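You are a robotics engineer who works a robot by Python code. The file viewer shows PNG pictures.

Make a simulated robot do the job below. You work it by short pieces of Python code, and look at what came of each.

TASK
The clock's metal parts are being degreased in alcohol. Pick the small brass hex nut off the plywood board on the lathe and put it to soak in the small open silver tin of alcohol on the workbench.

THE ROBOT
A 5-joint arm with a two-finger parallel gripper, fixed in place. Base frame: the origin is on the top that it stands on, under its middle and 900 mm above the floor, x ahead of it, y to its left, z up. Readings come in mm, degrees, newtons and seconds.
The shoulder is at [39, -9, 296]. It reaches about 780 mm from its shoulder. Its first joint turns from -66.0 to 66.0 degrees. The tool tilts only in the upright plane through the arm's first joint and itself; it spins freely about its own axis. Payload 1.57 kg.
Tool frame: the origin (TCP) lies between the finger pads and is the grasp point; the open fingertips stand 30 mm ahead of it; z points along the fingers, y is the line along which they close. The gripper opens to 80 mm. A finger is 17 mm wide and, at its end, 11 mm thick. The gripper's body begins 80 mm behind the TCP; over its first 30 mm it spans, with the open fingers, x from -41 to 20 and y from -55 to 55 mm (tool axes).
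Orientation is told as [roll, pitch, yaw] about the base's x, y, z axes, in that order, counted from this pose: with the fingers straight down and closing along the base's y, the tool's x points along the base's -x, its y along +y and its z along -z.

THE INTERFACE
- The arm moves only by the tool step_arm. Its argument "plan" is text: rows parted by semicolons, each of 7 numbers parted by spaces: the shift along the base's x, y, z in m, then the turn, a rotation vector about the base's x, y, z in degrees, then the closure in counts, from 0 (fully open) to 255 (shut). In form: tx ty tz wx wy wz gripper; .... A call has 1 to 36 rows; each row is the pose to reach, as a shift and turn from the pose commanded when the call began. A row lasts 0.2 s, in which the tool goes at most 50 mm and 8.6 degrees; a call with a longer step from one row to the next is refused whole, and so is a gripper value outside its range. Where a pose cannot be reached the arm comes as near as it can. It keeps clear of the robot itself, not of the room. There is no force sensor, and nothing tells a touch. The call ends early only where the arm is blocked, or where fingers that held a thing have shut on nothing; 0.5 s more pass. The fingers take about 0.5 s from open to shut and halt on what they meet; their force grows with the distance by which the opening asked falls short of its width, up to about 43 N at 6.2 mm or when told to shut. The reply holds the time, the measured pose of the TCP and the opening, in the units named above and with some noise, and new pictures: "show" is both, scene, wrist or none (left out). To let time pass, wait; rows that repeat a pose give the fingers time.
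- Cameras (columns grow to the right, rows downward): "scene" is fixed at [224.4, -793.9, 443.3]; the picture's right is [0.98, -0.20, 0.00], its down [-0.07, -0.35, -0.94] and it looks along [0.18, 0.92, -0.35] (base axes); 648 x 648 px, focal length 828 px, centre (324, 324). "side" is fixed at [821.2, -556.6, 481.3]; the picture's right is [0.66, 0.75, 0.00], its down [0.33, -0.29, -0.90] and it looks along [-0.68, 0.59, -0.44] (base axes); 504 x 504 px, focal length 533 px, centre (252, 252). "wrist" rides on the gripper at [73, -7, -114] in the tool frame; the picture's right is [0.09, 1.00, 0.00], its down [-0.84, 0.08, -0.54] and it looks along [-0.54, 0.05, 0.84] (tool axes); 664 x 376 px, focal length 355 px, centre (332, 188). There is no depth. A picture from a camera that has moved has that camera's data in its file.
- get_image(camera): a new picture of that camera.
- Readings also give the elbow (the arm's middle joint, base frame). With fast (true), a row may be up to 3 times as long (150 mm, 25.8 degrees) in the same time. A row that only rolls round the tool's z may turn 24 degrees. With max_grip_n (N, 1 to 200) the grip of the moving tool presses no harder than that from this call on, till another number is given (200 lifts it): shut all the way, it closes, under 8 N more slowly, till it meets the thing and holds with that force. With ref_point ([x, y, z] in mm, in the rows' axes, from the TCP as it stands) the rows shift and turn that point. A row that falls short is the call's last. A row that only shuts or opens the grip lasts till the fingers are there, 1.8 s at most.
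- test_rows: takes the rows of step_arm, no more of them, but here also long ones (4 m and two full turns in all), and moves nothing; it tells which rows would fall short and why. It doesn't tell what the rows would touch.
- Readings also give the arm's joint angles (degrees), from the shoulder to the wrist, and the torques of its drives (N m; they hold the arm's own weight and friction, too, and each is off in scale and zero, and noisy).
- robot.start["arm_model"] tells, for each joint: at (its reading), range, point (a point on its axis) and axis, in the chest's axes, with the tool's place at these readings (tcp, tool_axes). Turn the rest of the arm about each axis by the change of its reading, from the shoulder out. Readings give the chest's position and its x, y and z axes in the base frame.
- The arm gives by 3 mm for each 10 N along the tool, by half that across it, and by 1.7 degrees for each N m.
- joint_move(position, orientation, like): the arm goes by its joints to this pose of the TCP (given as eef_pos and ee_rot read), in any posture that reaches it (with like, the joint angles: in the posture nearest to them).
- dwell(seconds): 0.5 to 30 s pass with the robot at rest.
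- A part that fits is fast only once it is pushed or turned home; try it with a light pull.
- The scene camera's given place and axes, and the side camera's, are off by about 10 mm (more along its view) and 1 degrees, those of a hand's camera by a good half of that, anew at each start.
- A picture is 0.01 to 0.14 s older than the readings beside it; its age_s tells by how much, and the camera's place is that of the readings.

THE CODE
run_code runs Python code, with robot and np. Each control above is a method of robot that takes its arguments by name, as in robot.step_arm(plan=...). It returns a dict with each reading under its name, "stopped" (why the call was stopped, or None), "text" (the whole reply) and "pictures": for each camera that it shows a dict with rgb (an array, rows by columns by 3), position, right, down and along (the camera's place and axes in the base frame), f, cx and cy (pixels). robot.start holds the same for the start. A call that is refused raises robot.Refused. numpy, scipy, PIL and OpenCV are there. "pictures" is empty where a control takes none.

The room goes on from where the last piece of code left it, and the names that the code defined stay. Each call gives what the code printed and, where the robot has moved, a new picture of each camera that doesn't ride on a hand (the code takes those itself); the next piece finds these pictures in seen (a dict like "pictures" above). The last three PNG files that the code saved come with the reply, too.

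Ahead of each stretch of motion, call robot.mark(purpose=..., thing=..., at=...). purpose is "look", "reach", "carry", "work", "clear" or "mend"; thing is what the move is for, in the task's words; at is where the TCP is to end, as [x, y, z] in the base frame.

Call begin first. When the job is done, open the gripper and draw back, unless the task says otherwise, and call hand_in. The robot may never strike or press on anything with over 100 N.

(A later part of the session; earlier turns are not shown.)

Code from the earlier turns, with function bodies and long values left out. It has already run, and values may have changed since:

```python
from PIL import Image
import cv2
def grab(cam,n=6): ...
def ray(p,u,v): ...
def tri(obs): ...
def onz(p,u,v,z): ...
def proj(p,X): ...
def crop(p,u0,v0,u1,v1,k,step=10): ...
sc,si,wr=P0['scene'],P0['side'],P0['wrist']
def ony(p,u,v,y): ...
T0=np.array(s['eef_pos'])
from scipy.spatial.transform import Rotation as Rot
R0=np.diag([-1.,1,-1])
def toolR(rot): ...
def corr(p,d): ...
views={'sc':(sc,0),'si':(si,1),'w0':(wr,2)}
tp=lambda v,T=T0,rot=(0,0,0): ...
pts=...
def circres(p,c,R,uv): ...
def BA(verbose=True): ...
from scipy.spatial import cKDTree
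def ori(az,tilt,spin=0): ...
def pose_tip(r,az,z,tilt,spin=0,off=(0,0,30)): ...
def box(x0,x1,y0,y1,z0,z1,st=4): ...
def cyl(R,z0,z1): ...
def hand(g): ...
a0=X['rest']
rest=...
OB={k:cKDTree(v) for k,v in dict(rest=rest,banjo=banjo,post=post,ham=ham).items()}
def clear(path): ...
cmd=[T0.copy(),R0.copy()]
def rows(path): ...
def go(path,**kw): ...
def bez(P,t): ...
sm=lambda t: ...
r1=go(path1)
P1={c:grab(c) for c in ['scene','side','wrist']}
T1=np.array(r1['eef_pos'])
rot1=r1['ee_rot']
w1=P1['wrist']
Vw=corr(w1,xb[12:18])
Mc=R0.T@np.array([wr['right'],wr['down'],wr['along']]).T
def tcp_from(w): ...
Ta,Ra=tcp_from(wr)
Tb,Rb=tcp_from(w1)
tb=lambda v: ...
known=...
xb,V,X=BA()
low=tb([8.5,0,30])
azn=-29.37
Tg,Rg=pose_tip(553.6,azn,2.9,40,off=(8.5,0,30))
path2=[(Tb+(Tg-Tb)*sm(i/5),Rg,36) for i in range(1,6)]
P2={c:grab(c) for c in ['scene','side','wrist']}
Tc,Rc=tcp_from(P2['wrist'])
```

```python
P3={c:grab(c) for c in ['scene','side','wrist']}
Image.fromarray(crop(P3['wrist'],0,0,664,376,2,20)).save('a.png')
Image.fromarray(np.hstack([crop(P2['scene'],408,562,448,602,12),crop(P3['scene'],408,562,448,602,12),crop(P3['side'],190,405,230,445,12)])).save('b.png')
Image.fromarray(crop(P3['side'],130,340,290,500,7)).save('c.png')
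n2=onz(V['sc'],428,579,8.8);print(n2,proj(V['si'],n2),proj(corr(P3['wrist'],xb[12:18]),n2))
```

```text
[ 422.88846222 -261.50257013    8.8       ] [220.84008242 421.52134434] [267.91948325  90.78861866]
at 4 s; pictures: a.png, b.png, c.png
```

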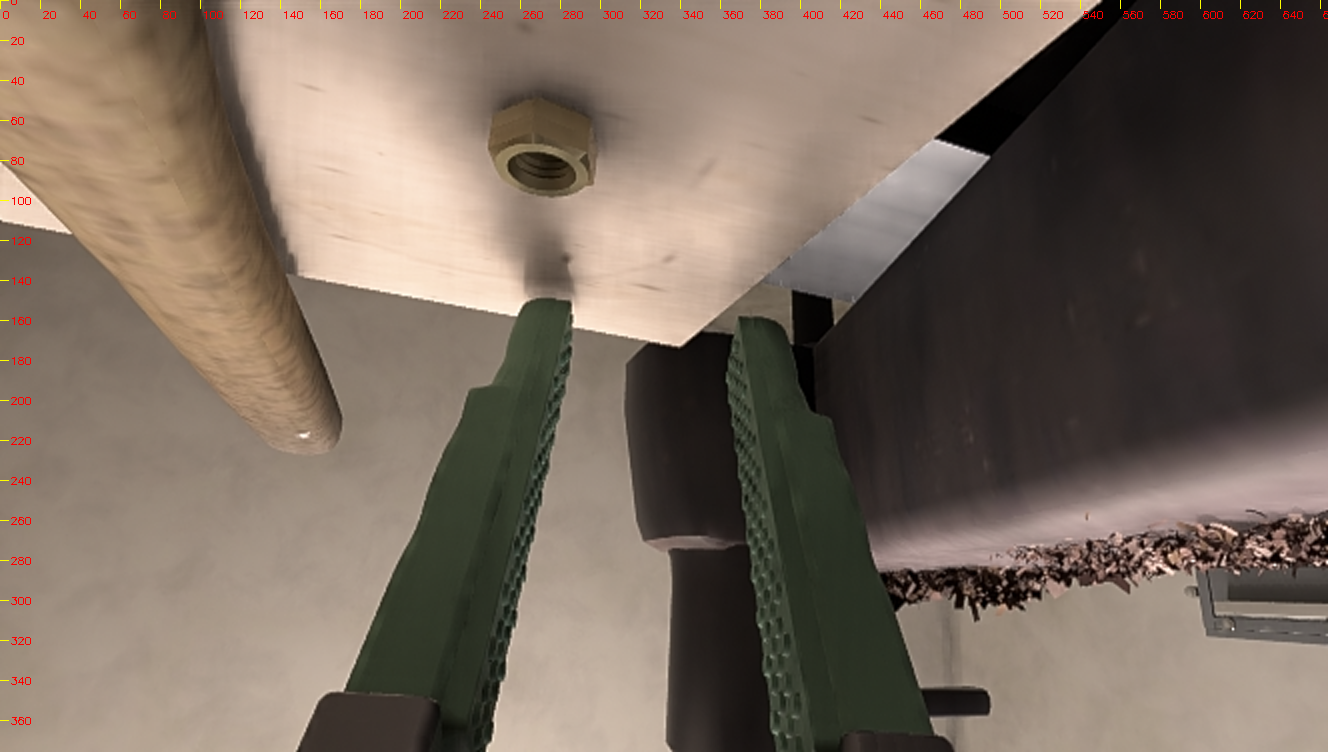

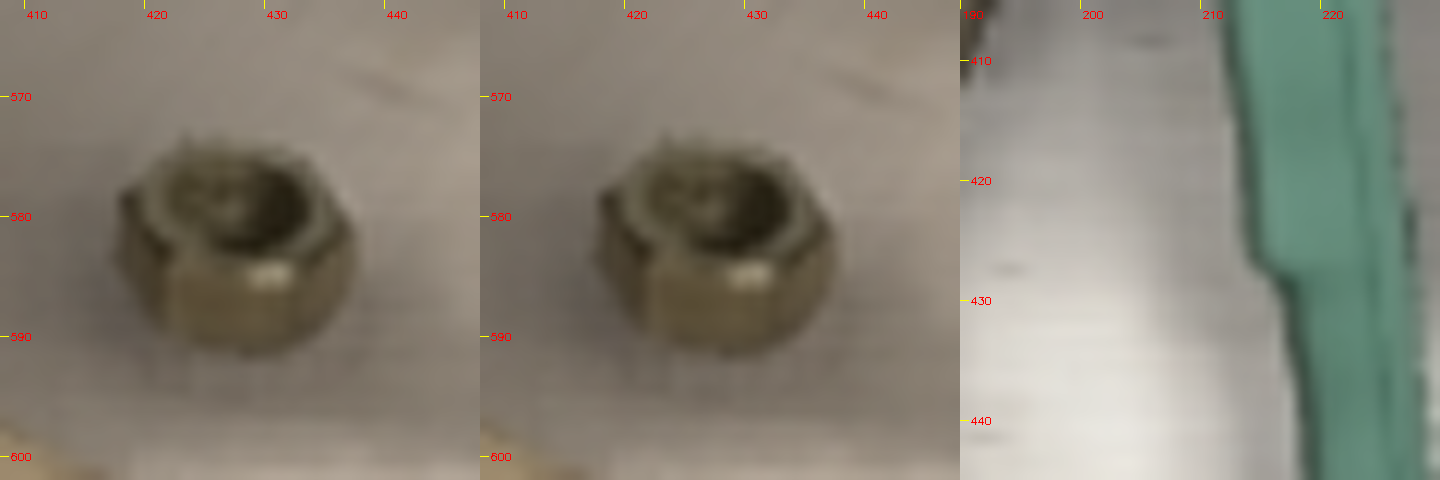

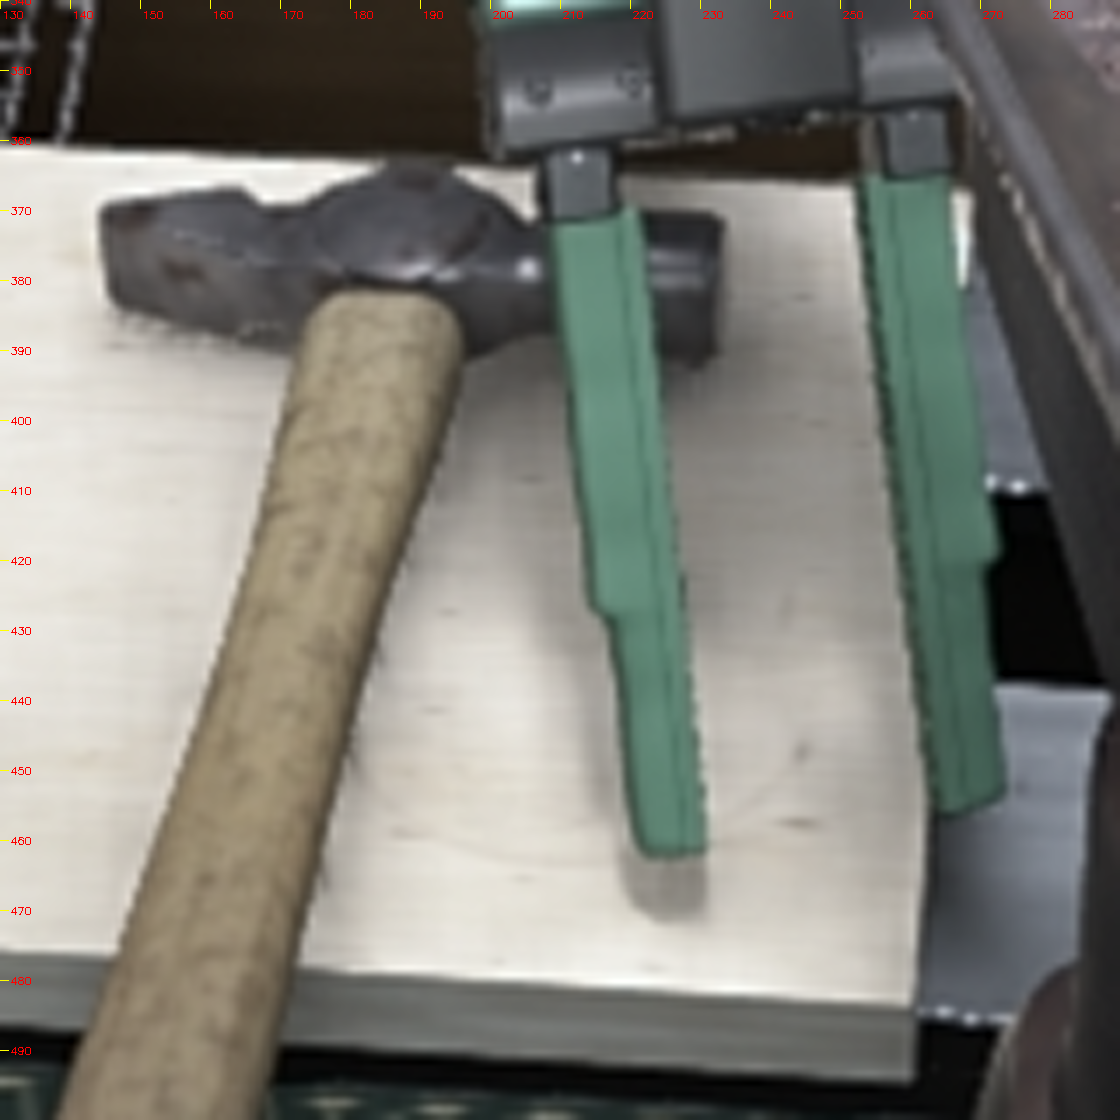

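```python
w2=P3['wrist'];views['w2']=(w2,2)
pts['c1']['w2']=(340,174);pts['s1']['w2']=(283,129.3);pts['s2']['w2']=(334.4,129.4)
pts['nut2']={'sc':(427.5,578.8),'w2':(270.6,85)}
xb,V,X=BA(False)
print('check',[ (proj(V['w2'],X[n])-pts[n]['w2']).round(1) for n in ('c1','s1','s2','nut2')])
n2=X['nut2'];print(onz(V['sc'],427.5,578.8,X['nut'][2]),onz(V['w2'],270.6,85,X['nut'][2]))
rn=np.hypot(*n2[:2]);azn2=np.degrees(np.arctan2(n2[1],n2[0]));print(rn,azn2)
im=crop(w2,230,35,310,110,12)
for z in (X['c1'][2]+.8,n2[2]-.8):
    for k in range(6):
        a=np.radians(-26+60*k);q=(proj(V['w2'],[n2[0]+8.1*np.cos(a),n2[1]+8.1*np.sin(a),z])-[230,35])*12
        cv2.circle(im,(int(q[0]),int(q[1])),4,(255,0,0),-1)
Image.fromarray(im).save('a.png')
CP=[(553.6,azn,2.9,40),(545,azn,32,38),(503,azn2-.3,42,25),(rn-1,azn2,2.7,24)]
path3=[(*pose_tip(*bez(CP,sm(i/8)),off=(8.5,0,30)),36) for i in range(1,9)]
OB['nut']=cKDTree(cyl(8,0,8.1)+[n2[0],n2[1],1])
clear(path3);print(robot.test_rows(plan=rows(path3))['text'])
```

```text
cost 35.98342886828297 
cams [[-1.150e+00 -1.050e+01  2.170e+00 -8.400e-01  4.600e-01 -1.800e-01]
 [ 2.040e+00 -4.980e+00  1.211e+01 -4.800e-01 -4.300e-01 -1.600e-01]
 [ 3.120e+00 -7.700e+00 -1.600e+00  2.000e-01  1.000e-02 -6.100e-01]] 
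baseR,tin [ 87.6 218.9 389.4  48.2  41.3] [1.1 1.8 3.5 0.8 0.5]
nut [ 482.4 -271.5    8.7] [0.5 0.4 0.5]
c1 [ 515.6 -280.3    0.9] [0.6 0.4 0.4]
c2 [ 377.3 -143.4    0.9] [0.6 0.7 0.4]
rest [ 445.9 -243.9  190.3] [0.5 0.6 0.6]
s1 [ 459.8 -281.2    0.9] [0.5 0.4 0.4]
s2 [ 466.2 -261.     0.9] [0.5 0.4 0.4]
chis [404.5 -28.6   7.1] [0.9 1.  1.5]
scr1 [544.6 323.1 -39.5] [2.8 5.2 3.9]
scr2 [545.2 327.2 -76.6] [2.8 5.1 4.1]
nut2 [ 422.5 -260.5    7.7] [0.5 0.5 0.5]
check [array([0.5, 1.7]), array([0.1, 1.4]), array([0.3, 1.4]), array([0. , 0.1])]
[ 422.19674342 -261.50440495    8.70637915] [ 421.23834989 -259.56203821    8.70637915]
496.3361874600979 -31.66191979063608
[ 470. -265.   35.] 36 {'rest': (19, 'body'), 'banjo': (25, 'fing'), 'post': (38, 'fing'), 'ham': (30, 'cam'), 'nut': (35, 'fing')} low 6.5
[ 466. -264.   44.] 36 {'rest': (13, 'body'), 'banjo': (27, 'fing'), 'post': (42, 'fing'), 'ham': (34, 'fing'), 'nut': (37, 'fing')} low 15.0
[ 457. -263.   53.] 36 {'rest': (7, 'body'), 'banjo': (31, 'fing'), 'post': (52, 'fing'), 'ham': (29, 'fing'), 'nut': (35, 'fing')} low 23.8
[ 444. -263.   58.] 36 {'rest': (7, 'body'), 'banjo': (36, 'fing'), 'post': (65, 'fing'), 'ham': (21, 'fing'), 'nut': (28, 'fing')} low 28.4
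[ 431. -262.   57.] 36 {'rest': (10, 'body'), 'banjo': (41, 'fing'), 'post': (79, 'fing'), 'ham': (12, 'fing'), 'nut': (21, 'fing')} low 26.2
[ 422. -260.   48.] 36 {'rest': (16, 'body'), 'banjo': (43, 'fing'), 'post': (89, 'fing'), 'ham': (5, 'fing'), 'nut': (13, 'fing')} low 17.6
[ 419. -258.   38.] 36 {'rest': (22, 'body'), 'banjo': (43, 'fing'), 'post': (93, 'fing'), 'ham': (3, 'fing'), 'nut': (9, 'fing')} low 7.5
[ 418. -258.   34.] 36 {'rest': (25, 'body'), 'banjo': (43, 'fing'), 'post': (94, 'fing'), 'ham': (2, 'fing'), 'nut': (10, 'fing')} low 2.7
every row is in reach
at 4 s; pictures: scene, side, a.png
```

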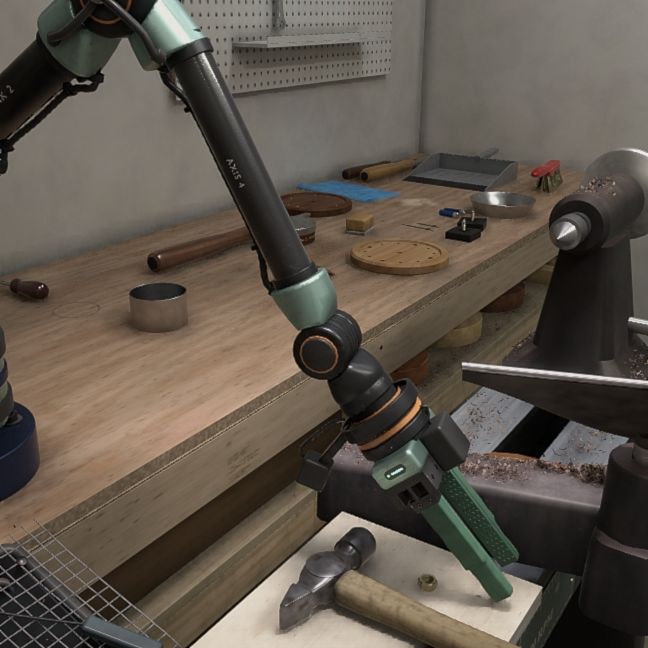

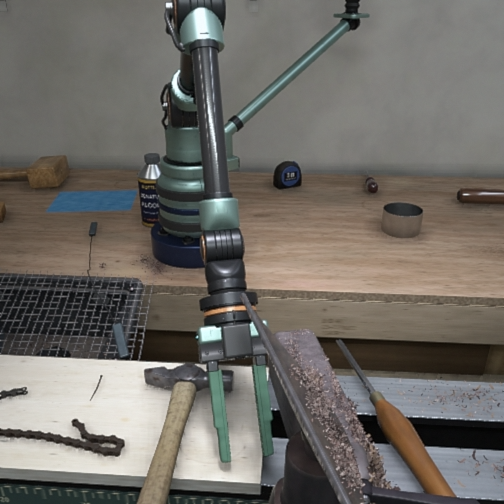

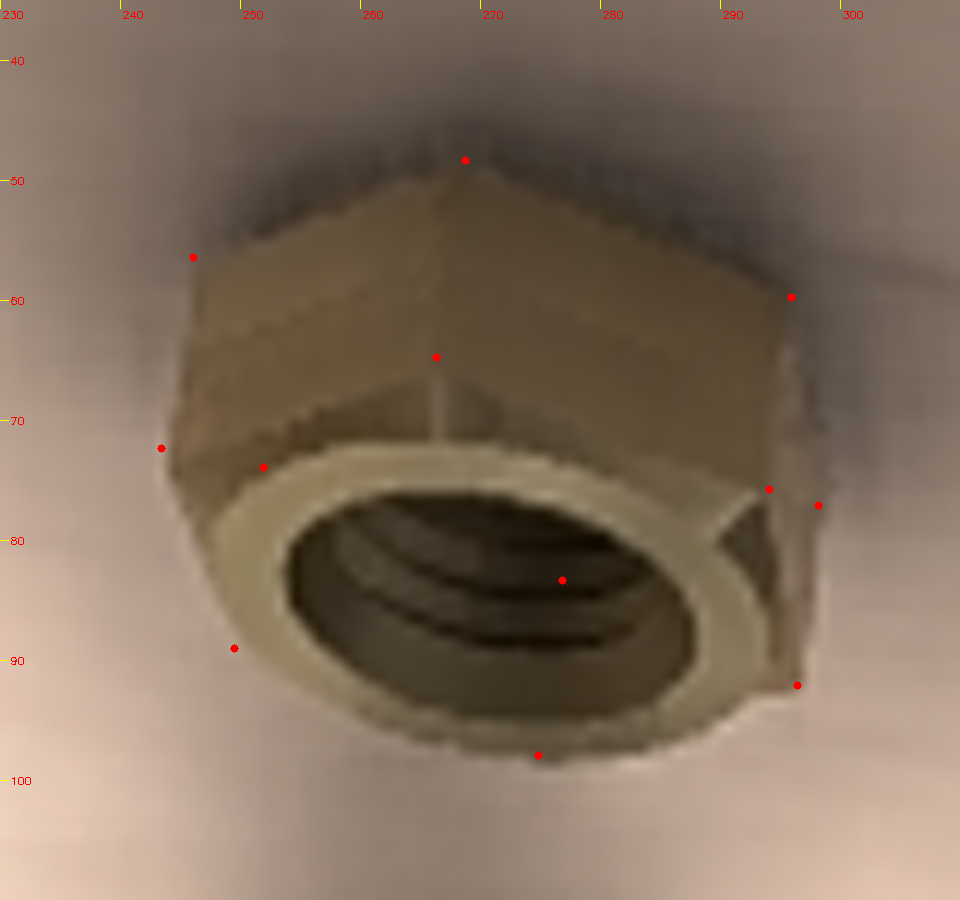

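```python
er=np.array([np.cos(np.radians(azn2)),np.sin(np.radians(azn2)),0]);el=np.array([-er[1],er[0],0])
from PIL import ImageDraw
def inside(p,poly,Q):
    m=Image.new('L',(3200,3200));ImageDraw.Draw(m).polygon([(4*u,4*v) for u,v in poly],fill=1);m=np.array(m)
    uv=proj(p,Q);H,W=p['rgb'].shape[:2];out=(uv[:,0]<0)|(uv[:,1]<0)|(uv[:,0]>=W)|(uv[:,1]>=H)
    ij=np.clip((uv*4).astype(int),0,3199);return out|(m[ij[:,1],ij[:,0]]>0)
Q=box(290,500,-420,-180,1,45,1.5)
ok=inside(V['si'],[(144,369),(165,366.5),(172,369),(189,362),(205,371),(213,370),(233.5,370),(233,393),(212,393),(205,388),(195.7,391),(193.5,398),(189,415),(184,433),(180,448),(176,467),(173,480),(168,504),(136,504),(146.5,476),(160,437),(170,400),(172,390),(145,384)],Q)
ok&=inside(V['sc'],[(279,603),(298,582),(303,566),(315,553),(334,550),(337,541),(352,528),(362,527),(372,533),(376,545),(374,554),(361,567),(362,575),(400,593),(440,610),(480,628),(520,648),(430,648),(400,633),(360,616),(337,603),(310,618),(282,632)],Q)
ok&=inside(V['w2'],[(0,0),(103,0),(107,45),(120,80),(143,137),(172,212),(160,228),(135,220),(0,80)],Q)
hv=Q[ok];OB['ham']=cKDTree(hv)
rr=(hv-n2)@er;ll=(hv-n2)@el
for a in range(-70,30,10):
    m=(rr>=a)&(rr<a+10)
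    if m.any(): print(a,'lat max',ll[m].max().round(1),'top',hv[m,2].max().round(1))
def hand(g):
    f=np.vstack([box(-8.5,8.5,g/2,g/2+16,-80,2,2),box(-8.5,8.5,g/2,g/2+12,2,30,2)])
    return dict(fing=np.vstack([f,f*[1,-1,1]]),body=np.vstack([box(-44,20,-55,55,-115,-80),cyl(37,-155,-113),cyl(32,-245,-155)]),cam=box(35,97,-25,12,-156,-110))
OB['rest']=cKDTree(rest+(X['rest']-a0))
CP=[(553.6,azn,2.9,40,36),(532,azn-.6,17,39,28),(503,azn2,27,29,24),(rn-1,azn2,2.7,25,24)]
path3=[]
for i in range(1,9):
    q=bez(CP,sm(i/8));path3.append((*pose_tip(*q[:4],off=(8.5,0,30)),q[4]))
clear(path3)
```

```text
-70 lat max 23.5 top 45.0
-60 lat max 21.8 top 45.0
-50 lat max 16.5 top 45.0
-40 lat max -19.6 top 45.0
-30 lat max -32.9 top 45.0
-20 lat max -35.3 top 37.4
-10 lat max -37.8 top 35.9
0 lat max -40.2 top 28.3
10 lat max -42.7 top 28.3
20 lat max -45.1 top 28.3
[ 469. -265.   33.] 35 {'rest': (24, 'body'), 'banjo': (26, 'fing'), 'post': (40, 'fing'), 'ham': (35, 'cam'), 'nut': (33, 'fing')} low 4.7
[ 461. -263.   38.] 33 {'rest': (23, 'body'), 'banjo': (30, 'fing'), 'post': (48, 'fing'), 'ham': (34, 'fing'), 'nut': (30, 'fing')} low 9.1
[ 450. -262.   43.] 30 {'rest': (23, 'body'), 'banjo': (35, 'fing'), 'post': (60, 'fing'), 'ham': (32, 'fing'), 'nut': (25, 'fing')} low 14.1
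[ 438. -261.   47.] 27 {'rest': (23, 'body'), 'banjo': (41, 'fing'), 'post': (73, 'fing'), 'ham': (27, 'fing'), 'nut': (17, 'fing')} low 17.2
[ 428. -260.   47.] 25 {'rest': (25, 'body'), 'banjo': (46, 'fing'), 'post': (85, 'fing'), 'ham': (20, 'fing'), 'nut': (10, 'fing')} low 16.4
[ 421. -259.   42.] 24 {'rest': (26, 'body'), 'banjo': (48, 'fing'), 'post': (92, 'fing'), 'ham': (16, 'fing'), 'nut': (4, 'fing')} low 11.7
[ 418. -258.   36.] 24 {'rest': (28, 'body'), 'banjo': (49, 'fing'), 'post': (96, 'fing'), 'ham': (14, 'fing'), 'nut': (3, 'fing')} low 5.6
[ 417. -257.   33.] 24 {'rest': (30, 'body'), 'banjo': (48, 'body'), 'post': (97, 'fing'), 'ham': (13, 'fing'), 'nut': (4, 'fing')} low 2.7
at 4 s; pictures: none, as the robot has not moved
```

```python
robot.mark(purpose='mend',thing='small brass hex nut',at=[float(v) for v in path3[-1][0].round(1)])
r3=go(path3)
P4={c:grab(c,4) for c in ['scene','side','wrist']}
Tc,Rc=tcp_from(P4['wrist']);print(Tc,'low corner',Tc+Rc@np.array([8.5,0,30]))
Image.fromarray(crop(P4['wrist'],250,100,410,220,8,10)).save('a.png')
Image.fromarray(np.hstack([crop(P4['scene'],380,530,475,625,8,10),crop(P4['side'],175,370,270,465,8,10)])).save('b.png')
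```

```text
t: 6.5
eef_pos: [415.1, -257.1, 32.1]
ee_rot: [-0.1, -25.0, -31.5]
finger_gap: 24.1
joint angles: [31.7, 40.2, 0.0, 109.7, 0.0, 5.1, -0.2]
joint torques: [-0.33, -6.86, 0.01, -3.31, -0.03, -0.46, -0.03]
elbow: [191.6, -116.2, 477.5]
joints allow a turn about the tool's z of: [170.0, -170.0]
chest position: [0.1, 0.1, 297.0]
chest axes: [[1.0, 0.0, 0.0], [0.0, 1.0, 0.0], [0.0, 0.0, 1.0]]
stopped None | aim [ 417.4 -257.4   33.5] [  0.  -25.  -31.7]
[ 415.41695433 -257.22901855   32.91393493] low corner [ 419.52029344 -259.84901073    2.11542442]
at 7 s; pictures: scene, side, a.png, b.png
```

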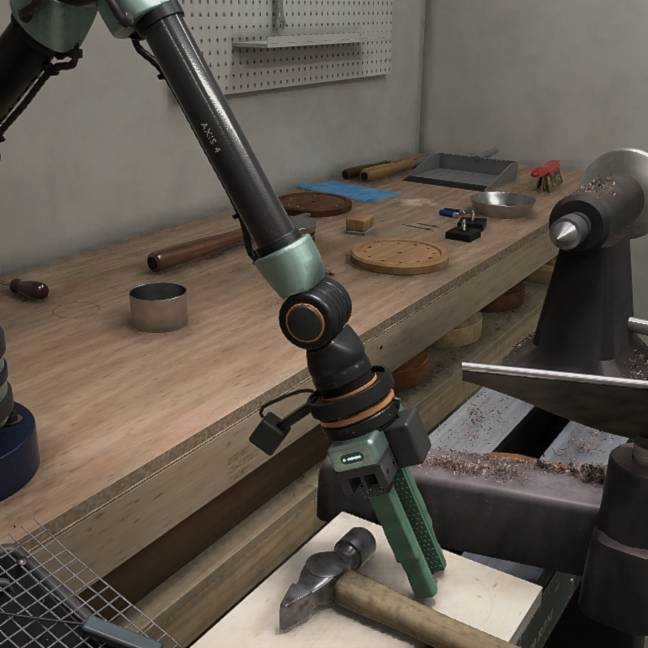

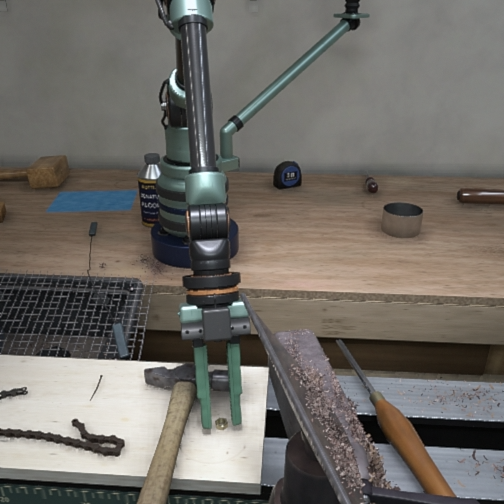

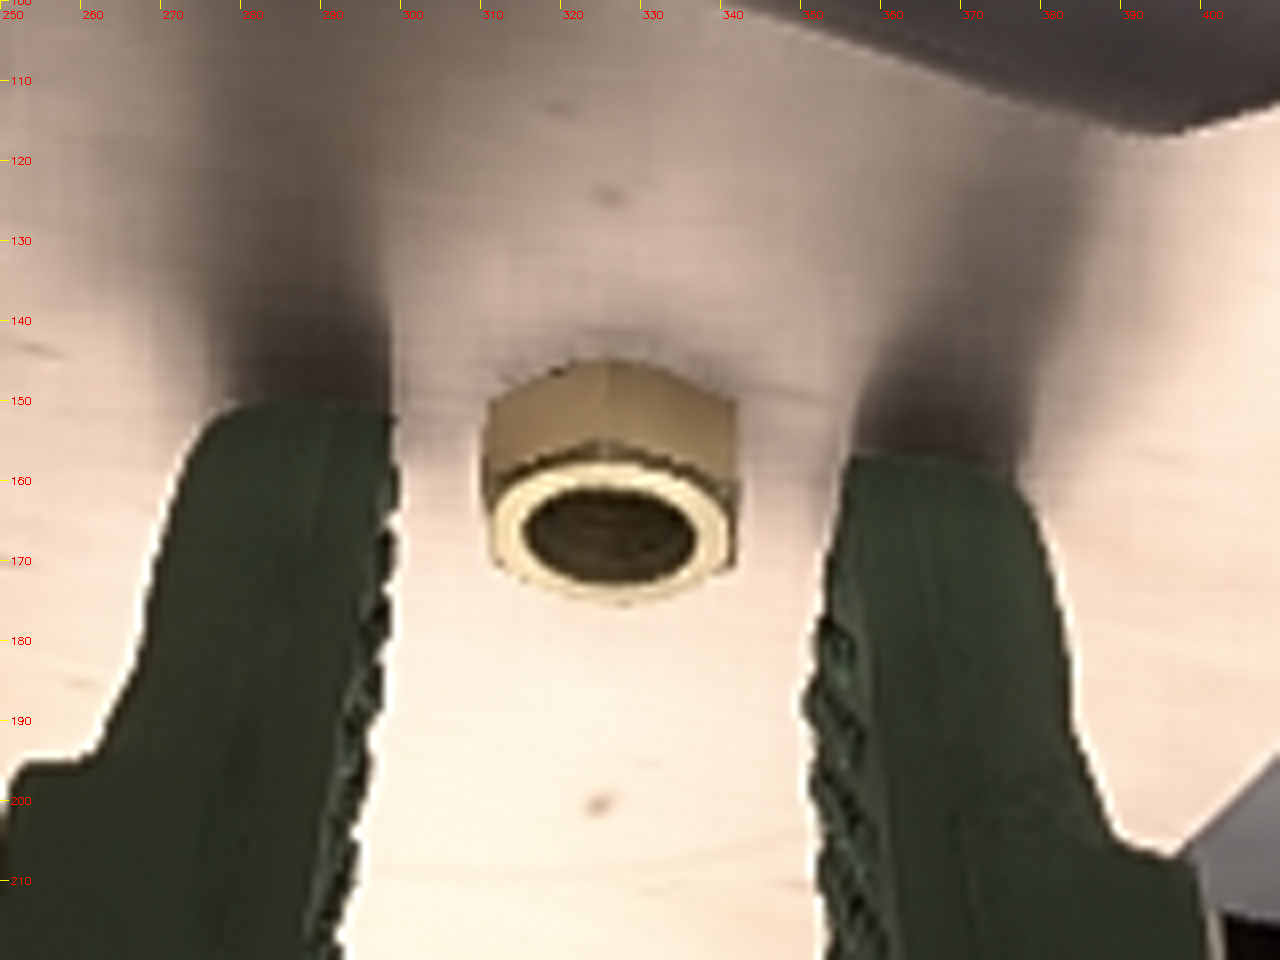

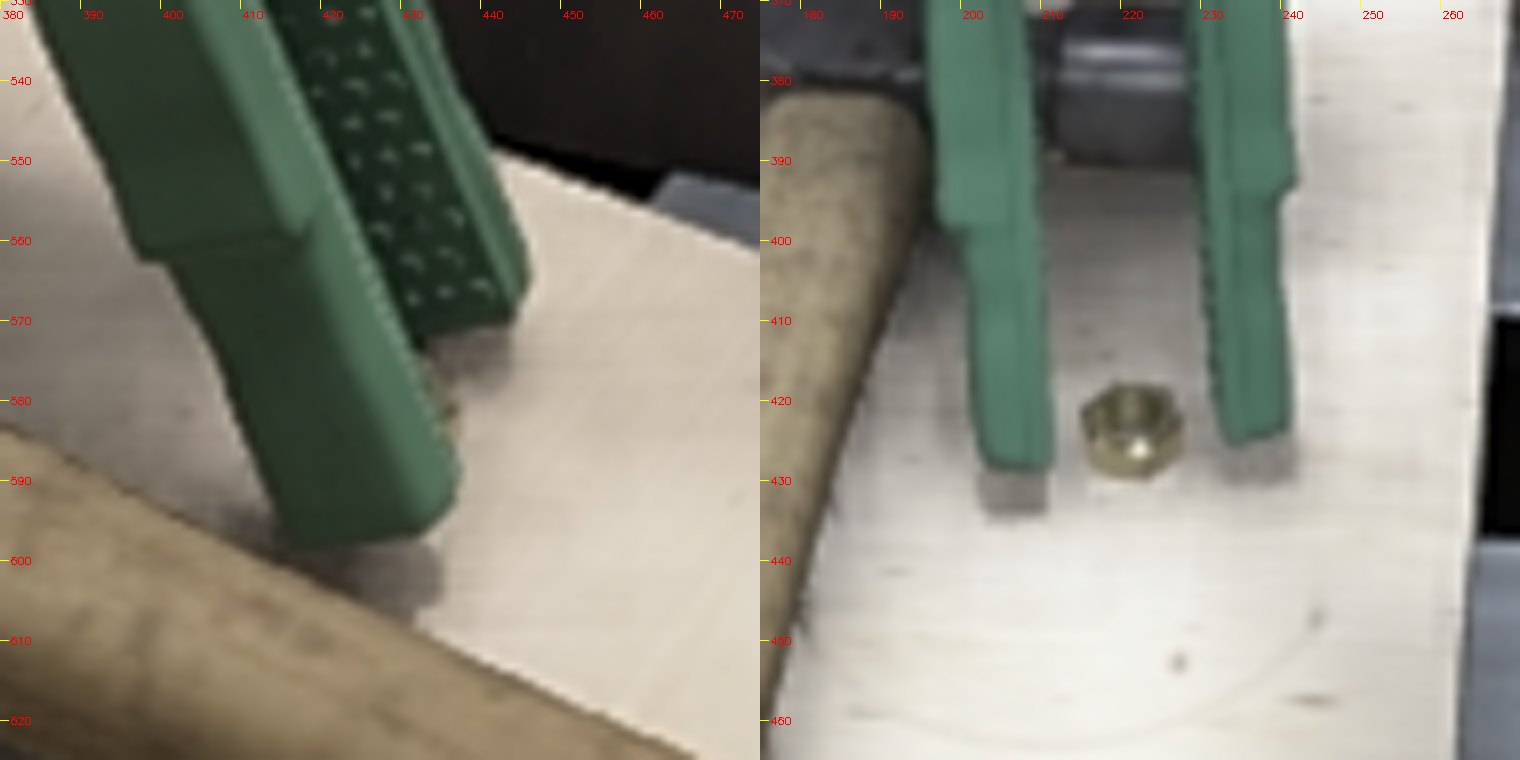

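```python
robot.mark(purpose='reach',thing='small brass hex nut',at=[float(v) for v in cmd[0].round(1)])
r4=go([(cmd[0].copy(),cmd[1].copy(),0)],max_grip_n=20)
P5={c:grab(c,4) for c in ['side','wrist']}
Image.fromarray(np.hstack([crop(P5['wrist'],280,115,375,210,8,10),crop(P5['side'],175,370,270,465,8,10)])).save('b.png')
tin=xb[19:21].copy();rt=np.hypot(*tin);azt=np.degrees(np.arctan2(tin[1],tin[0]));print(rt,azt)
from scipy.interpolate import PchipInterpolator
def spline(W,n,off,g):
    W=np.array(W,float);Pp=np.array([pose_tip(*w[:5],off=off)[0] for w in W])
    d=np.r_[0,np.cumsum(np.linalg.norm(np.diff(Pp,axis=0),axis=1))];f=PchipInterpolator(d/d[-1],W)
    return [(*pose_tip(*f(sm(i/n))[:5],off=off),g) for i in range(1,n+1)]
Wc=[(rn-1,azn2,2.7,25,0),(480,azn2,40,25,0),(447,azn2+2,100,24,0),(425,-18,130,20,0),(430,20,135,10,0),(rt-4,azt-9,122,2,0),(rt-4,azt,80,0,0)]
path4=spline(Wc,28,(8.5,0,30),0)
del OB['nut']
clear([(T,R,14) for T,R,g in path4]);print(np.linalg.norm(np.diff([p[0] for p in path4],axis=0),axis=1).max())
print(robot.test_rows(plan=rows(path4))['text'])
```

```text
t: 7.7
eef_pos: [415.2, -257.2, 32.0]
ee_rot: [-0.1, -25.0, -31.5]
finger_gap: 13.6
joint angles: [31.7, 40.3, 0.0, 109.7, 0.0, 5.1, -0.2]
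joint torques: [-0.23, -7.32, 0.29, -3.05, -0.02, -0.39, -0.04]
elbow: [191.6, -116.2, 477.5]
joints allow a turn about the tool's z of: [170.0, -170.0]
chest position: [0.1, 0.1, 297.0]
chest axes: [[1.0, 0.0, 0.0], [0.0, 1.0, 0.0], [0.0, 0.0, 1.0]]
stopped None | aim [ 417.4 -257.4   33.5] [  0.  -25.  -31.7]
446.70082135123823 60.660140453241546
[ 416. -257.   36.] 14 {'rest': (29, 'body'), 'banjo': (51, 'body'), 'post': (100, 'fing'), 'ham': (16, 'fing')} low 5.6
[ 414. -255.   45.] 14 {'rest': (28, 'body'), 'banjo': (54, 'fing'), 'post': (103, 'fing'), 'ham': (17, 'fing')} low 13.8
[ 409. -252.   58.] 14 {'rest': (28, 'body'), 'banjo': (54, 'fing'), 'post': (108, 'fing'), 'ham': (17, 'fing')} low 26.9
[ 403. -248.   75.] 14 {'rest': (27, 'body'), 'banjo': (56, 'fing'), 'post': (115, 'fing'), 'ham': (18, 'fing')} low 44.1
[ 395. -240.   98.] 14 {'rest': (38, 'body'), 'banjo': (56, 'fing'), 'post': (125, 'fing'), 'ham': (24, 'fing')} low 66.7
[ 387. -226.  122.] 14 {'rest': (55, 'body'), 'banjo': (59, 'fing'), 'post': (137, 'fing'), 'ham': (45, 'fing')} low 90.8
[ 384. -209.  138.] 14 {'rest': (69, 'fing'), 'banjo': (63, 'fing'), 'post': (146, 'fing'), 'ham': (64, 'fing')} low 107.3
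[ 390. -177.  152.] 14 {'rest': (73, 'fing'), 'banjo': (67, 'fing'), 'post': (157, 'fing'), 'ham': (89, 'fing')} low 120.9
[ 399. -139.  160.] 14 {'rest': (85, 'fing'), 'banjo': (76, 'fing'), 'post': (167, 'fing'), 'ham': (113, 'fing')} low 129.4
[ 411. -103.  162.] 14 {'rest': (102, 'body'), 'banjo': (78, 'fing'), 'post': (180, 'fing'), 'ham': (137, 'fing')} low 131.1
[420. -64. 164.] 14 {'rest': (131, 'body'), 'banjo': (79, 'fing'), 'post': (202, 'fing'), 'ham': (167, 'fing')} low 132.4
[426. -21. 165.] 14 {'rest': (170, 'body'), 'banjo': (90, 'fing'), 'post': (234, 'fing'), 'ham': (202, 'fing')} low 133.4
[427.  23. 165.] 14 {'rest': (211, 'body'), 'banjo': (116, 'fing'), 'post': (272, 'fing'), 'ham': (239, 'fing')} low 134.1
[424.  68. 166.] 14 {'rest': (252, 'body'), 'banjo': (148, 'fing'), 'post': (312, 'body'), 'ham': (278, 'fing')} low 134.7
[417. 112. 166.] 14 {'rest': (292, 'body'), 'banjo': (184, 'fing'), 'post': (352, 'body'), 'ham': (318, 'fing')} low 134.9
[405. 154. 166.] 14 {'rest': (332, 'body'), 'banjo': (220, 'fing'), 'post': (393, 'body'), 'ham': (355, 'fing')} low 135.0
[391. 194. 165.] 14 {'rest': (372, 'body'), 'banjo': (257, 'fing'), 'post': (430, 'body'), 'ham': (392, 'fing')} low 134.5
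[373. 233. 164.] 14 {'rest': (412, 'body'), 'banjo': (294, 'fing'), 'post': (468, 'body'), 'ham': (427, 'fing')} low 133.4
[353. 268. 162.] 14 {'rest': (450, 'body'), 'banjo': (328, 'fing'), 'post': (505, 'body'), 'ham': (460, 'fing')} low 131.5
[332. 299. 160.] 14 {'rest': (483, 'cam'), 'banjo': (360, 'fing'), 'post': (540, 'body'), 'ham': (486, 'cam')} low 129.2
[310. 324. 157.] 14 {'rest': (509, 'cam'), 'banjo': (387, 'body'), 'post': (571, 'body'), 'ham': (507, 'cam')} low 126.4
[289. 345. 154.] 14 {'rest': (531, 'cam'), 'banjo': (407, 'cam'), 'post': (598, 'body'), 'ham': (525, 'cam')} low 123.4
[269. 361. 149.] 14 {'rest': (549, 'cam'), 'banjo': (422, 'cam'), 'post': (620, 'body'), 'ham': (539, 'cam')} low 118.8
[253. 373. 138.] 14 {'rest': (563, 'cam'), 'banjo': (431, 'cam'), 'post': (636, 'cam'), 'ham': (548, 'cam')} low 108.3
[239. 382. 127.] 14 {'rest': (573, 'cam'), 'banjo': (437, 'cam'), 'post': (646, 'cam'), 'ham': (553, 'cam')} low 96.8
[229. 388. 118.] 14 {'rest': (581, 'cam'), 'banjo': (441, 'cam'), 'post': (653, 'cam'), 'ham': (557, 'cam')} low 87.6
[223. 392. 112.] 14 {'rest': (585, 'cam'), 'banjo': (444, 'cam'), 'post': (657, 'cam'), 'ham': (559, 'cam')} low 81.9
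[221. 393. 110.] 14 {'rest': (587, 'cam'), 'banjo': (445, 'cam'), 'post': (659, 'cam'), 'ham': (560, 'cam')} low 80.0
45.02061543349949
every row is in reach
at 8 s; pictures: scene, side, b.png
```

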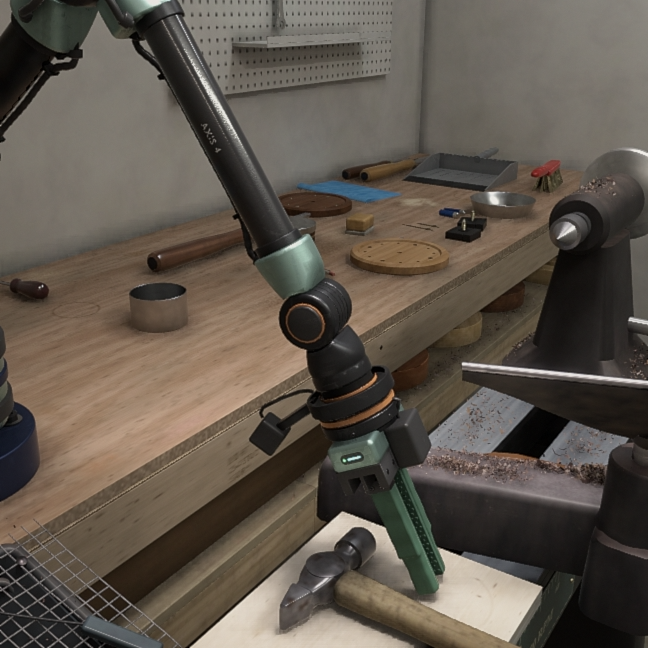

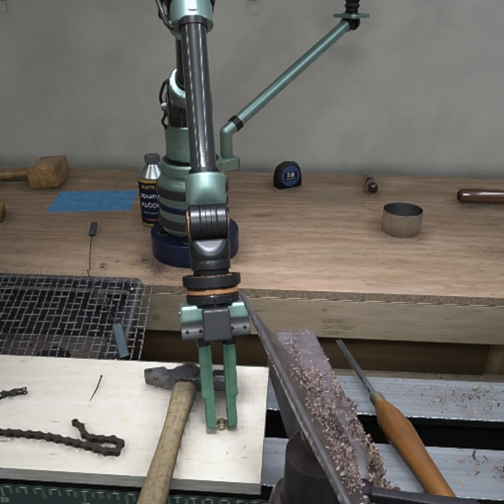

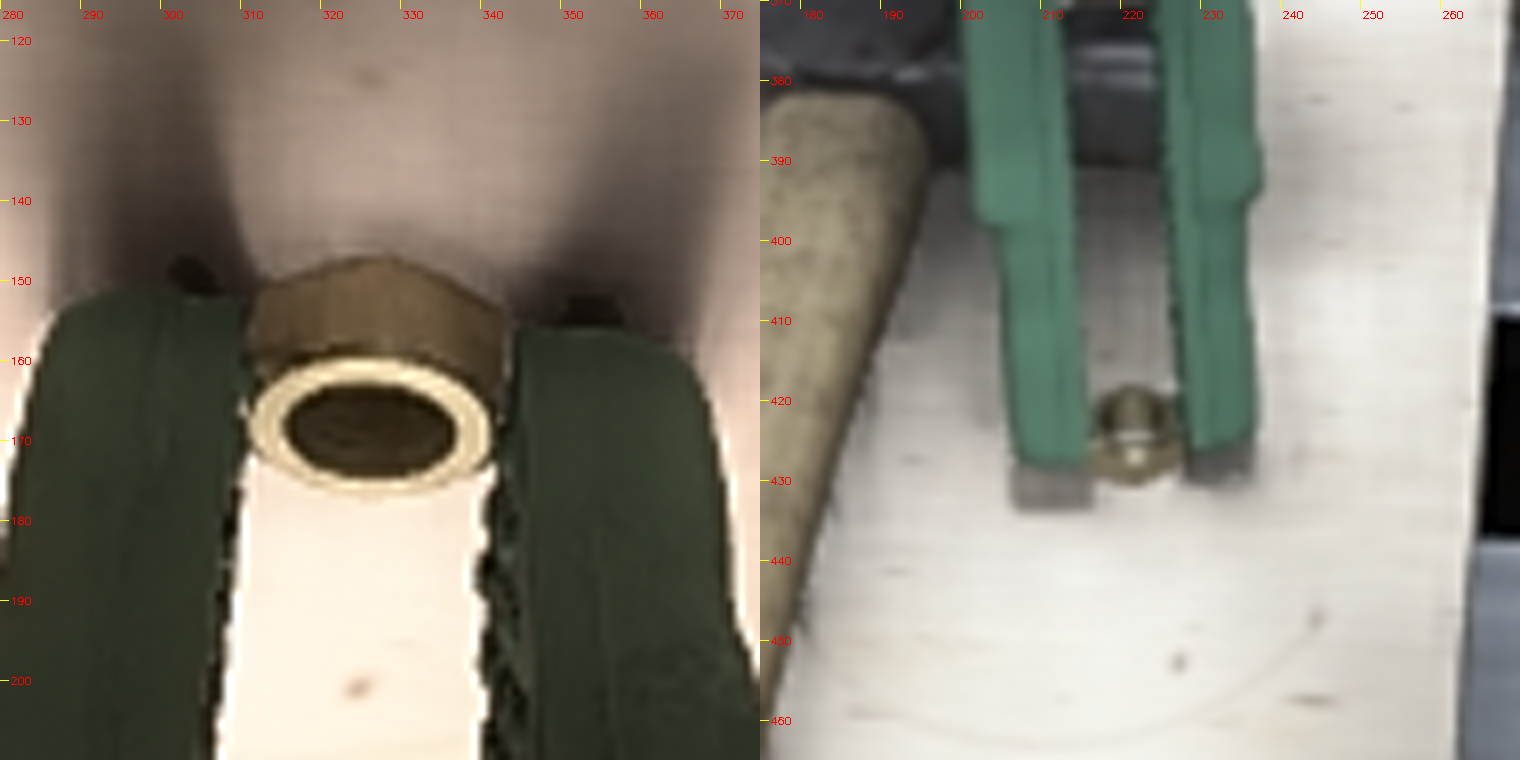

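```python
pl=spline([(rn-1,azn2,2.7,25,0),(489,azn2,20,25,0),(480,azn2,40,25,0)],4,(8.5,0,30),0)
robot.mark(purpose='carry',thing='small brass hex nut',at=[float(v) for v in pl[-1][0].round(1)])
r5=go(pl)
P6={c:grab(c,4) for c in ['side','wrist']}
Image.fromarray(np.hstack([crop(P6['wrist'],280,115,375,210,8,10),crop(P6['side'],175,345,270,440,8,10)])).save('b.png')
```

```text
t: 9.0
eef_pos: [401.8, -248.5, 71.7]
ee_rot: [-0.1, -25.0, -31.5]
finger_gap: 13.6
joint angles: [31.7, 31.3, 0.0, 114.8, 0.0, 8.9, -0.2]
joint torques: [0.12, -6.35, 0.25, -3.02, -0.04, -0.46, -0.06]
elbow: [164.0, -101.6, 505.3]
joints allow a turn about the tool's z of: [170.0, -170.0]
chest position: [0.1, 0.1, 297.0]
chest axes: [[1.0, 0.0, 0.0], [0.0, 1.0, 0.0], [0.0, 0.0, 1.0]]
stopped None | aim [ 404.3 -249.3   70.8] [  0.  -25.  -31.7]
at 9 s; pictures: scene, side, b.png
```

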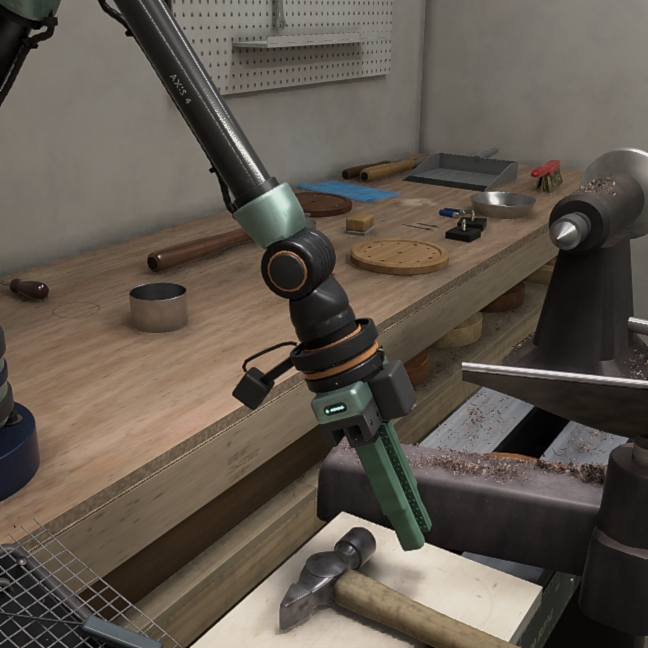

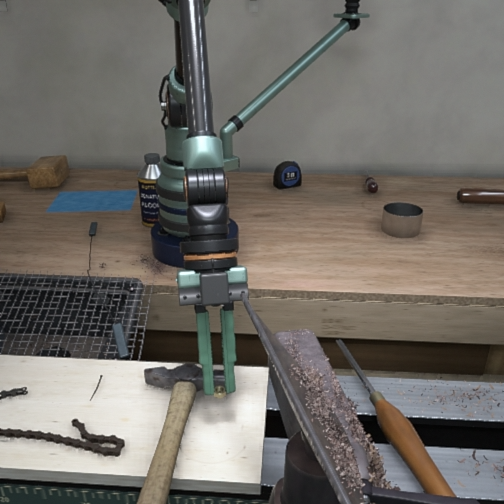

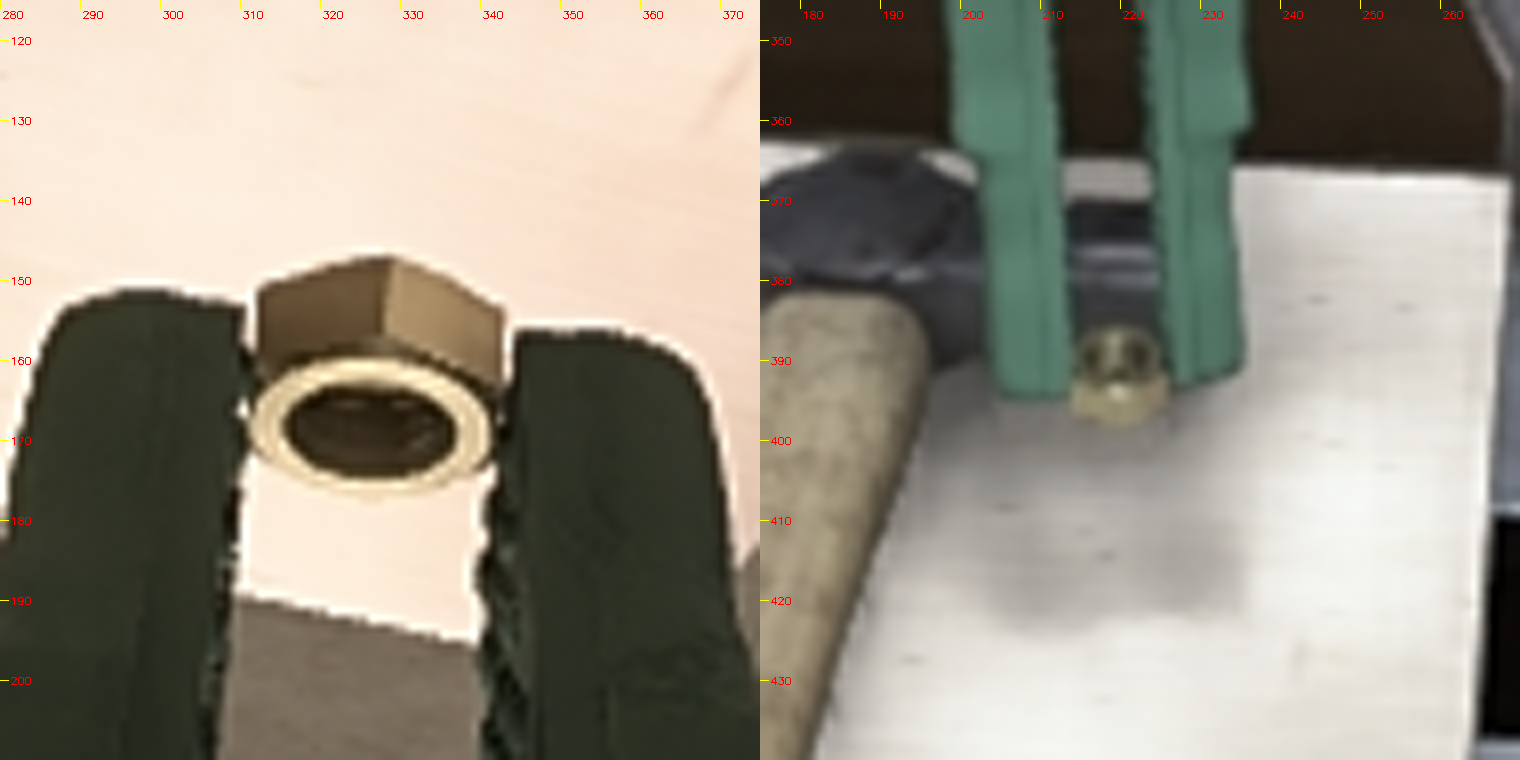

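```python
Wc=[(480,azn2,40,25,0),(447,azn2+2,95,24,0),(425,-18,122,20,0),(430,20,125,10,0),(rt-4,azt-9,112,2,0),(rt-5,azt,80,0,0)]
path4=spline(Wc,26,(8.5,0,30),0)
print(np.linalg.norm(np.diff([p[0] for p in path4],axis=0),axis=1).max())
robot.mark(purpose='carry',thing='small brass hex nut',at=[float(v) for v in path4[-1][0].round(1)])
r6=go(path4)
P7={c:grab(c,4) for c in ['scene','side','wrist']}
Td,Rd=tcp_from(P7['wrist']);print(Td)
Image.fromarray(crop(P7['wrist'],180,0,480,240,4,20)).save('a.png')
Image.fromarray(np.hstack([crop(P7['scene'],105,225,215,345,6,10),crop(P7['side'],350,130,460,250,6,10)])).save('b.png')
```

```text
45.336549862604954
t: 14.5
eef_pos: [219.0, 391.7, 108.2]
ee_rot: [0.0, -0.1, 60.6]
finger_gap: 13.6
joint angles: [-60.8, 33.2, 0.0, 96.7, 0.0, 49.9, 0.3]
joint torques: [-0.19, -7.02, 0.29, -3.46, 0.0, -0.03, 0.01]
elbow: [96.5, 175.1, 497.3]
joints allow a turn about the tool's z of: [170.0, -170.0]
chest position: [0.1, 0.1, 297.0]
chest axes: [[1.0, 0.0, 0.0], [0.0, 1.0, 0.0], [0.0, 0.0, 1.0]]
stopped None | aim [220.6 392.5 110. ] [ 0.   0.  60.7]
[220.17280362 391.68221644 109.29308117]
at 15 s; pictures: scene, side, a.png, b.png
```

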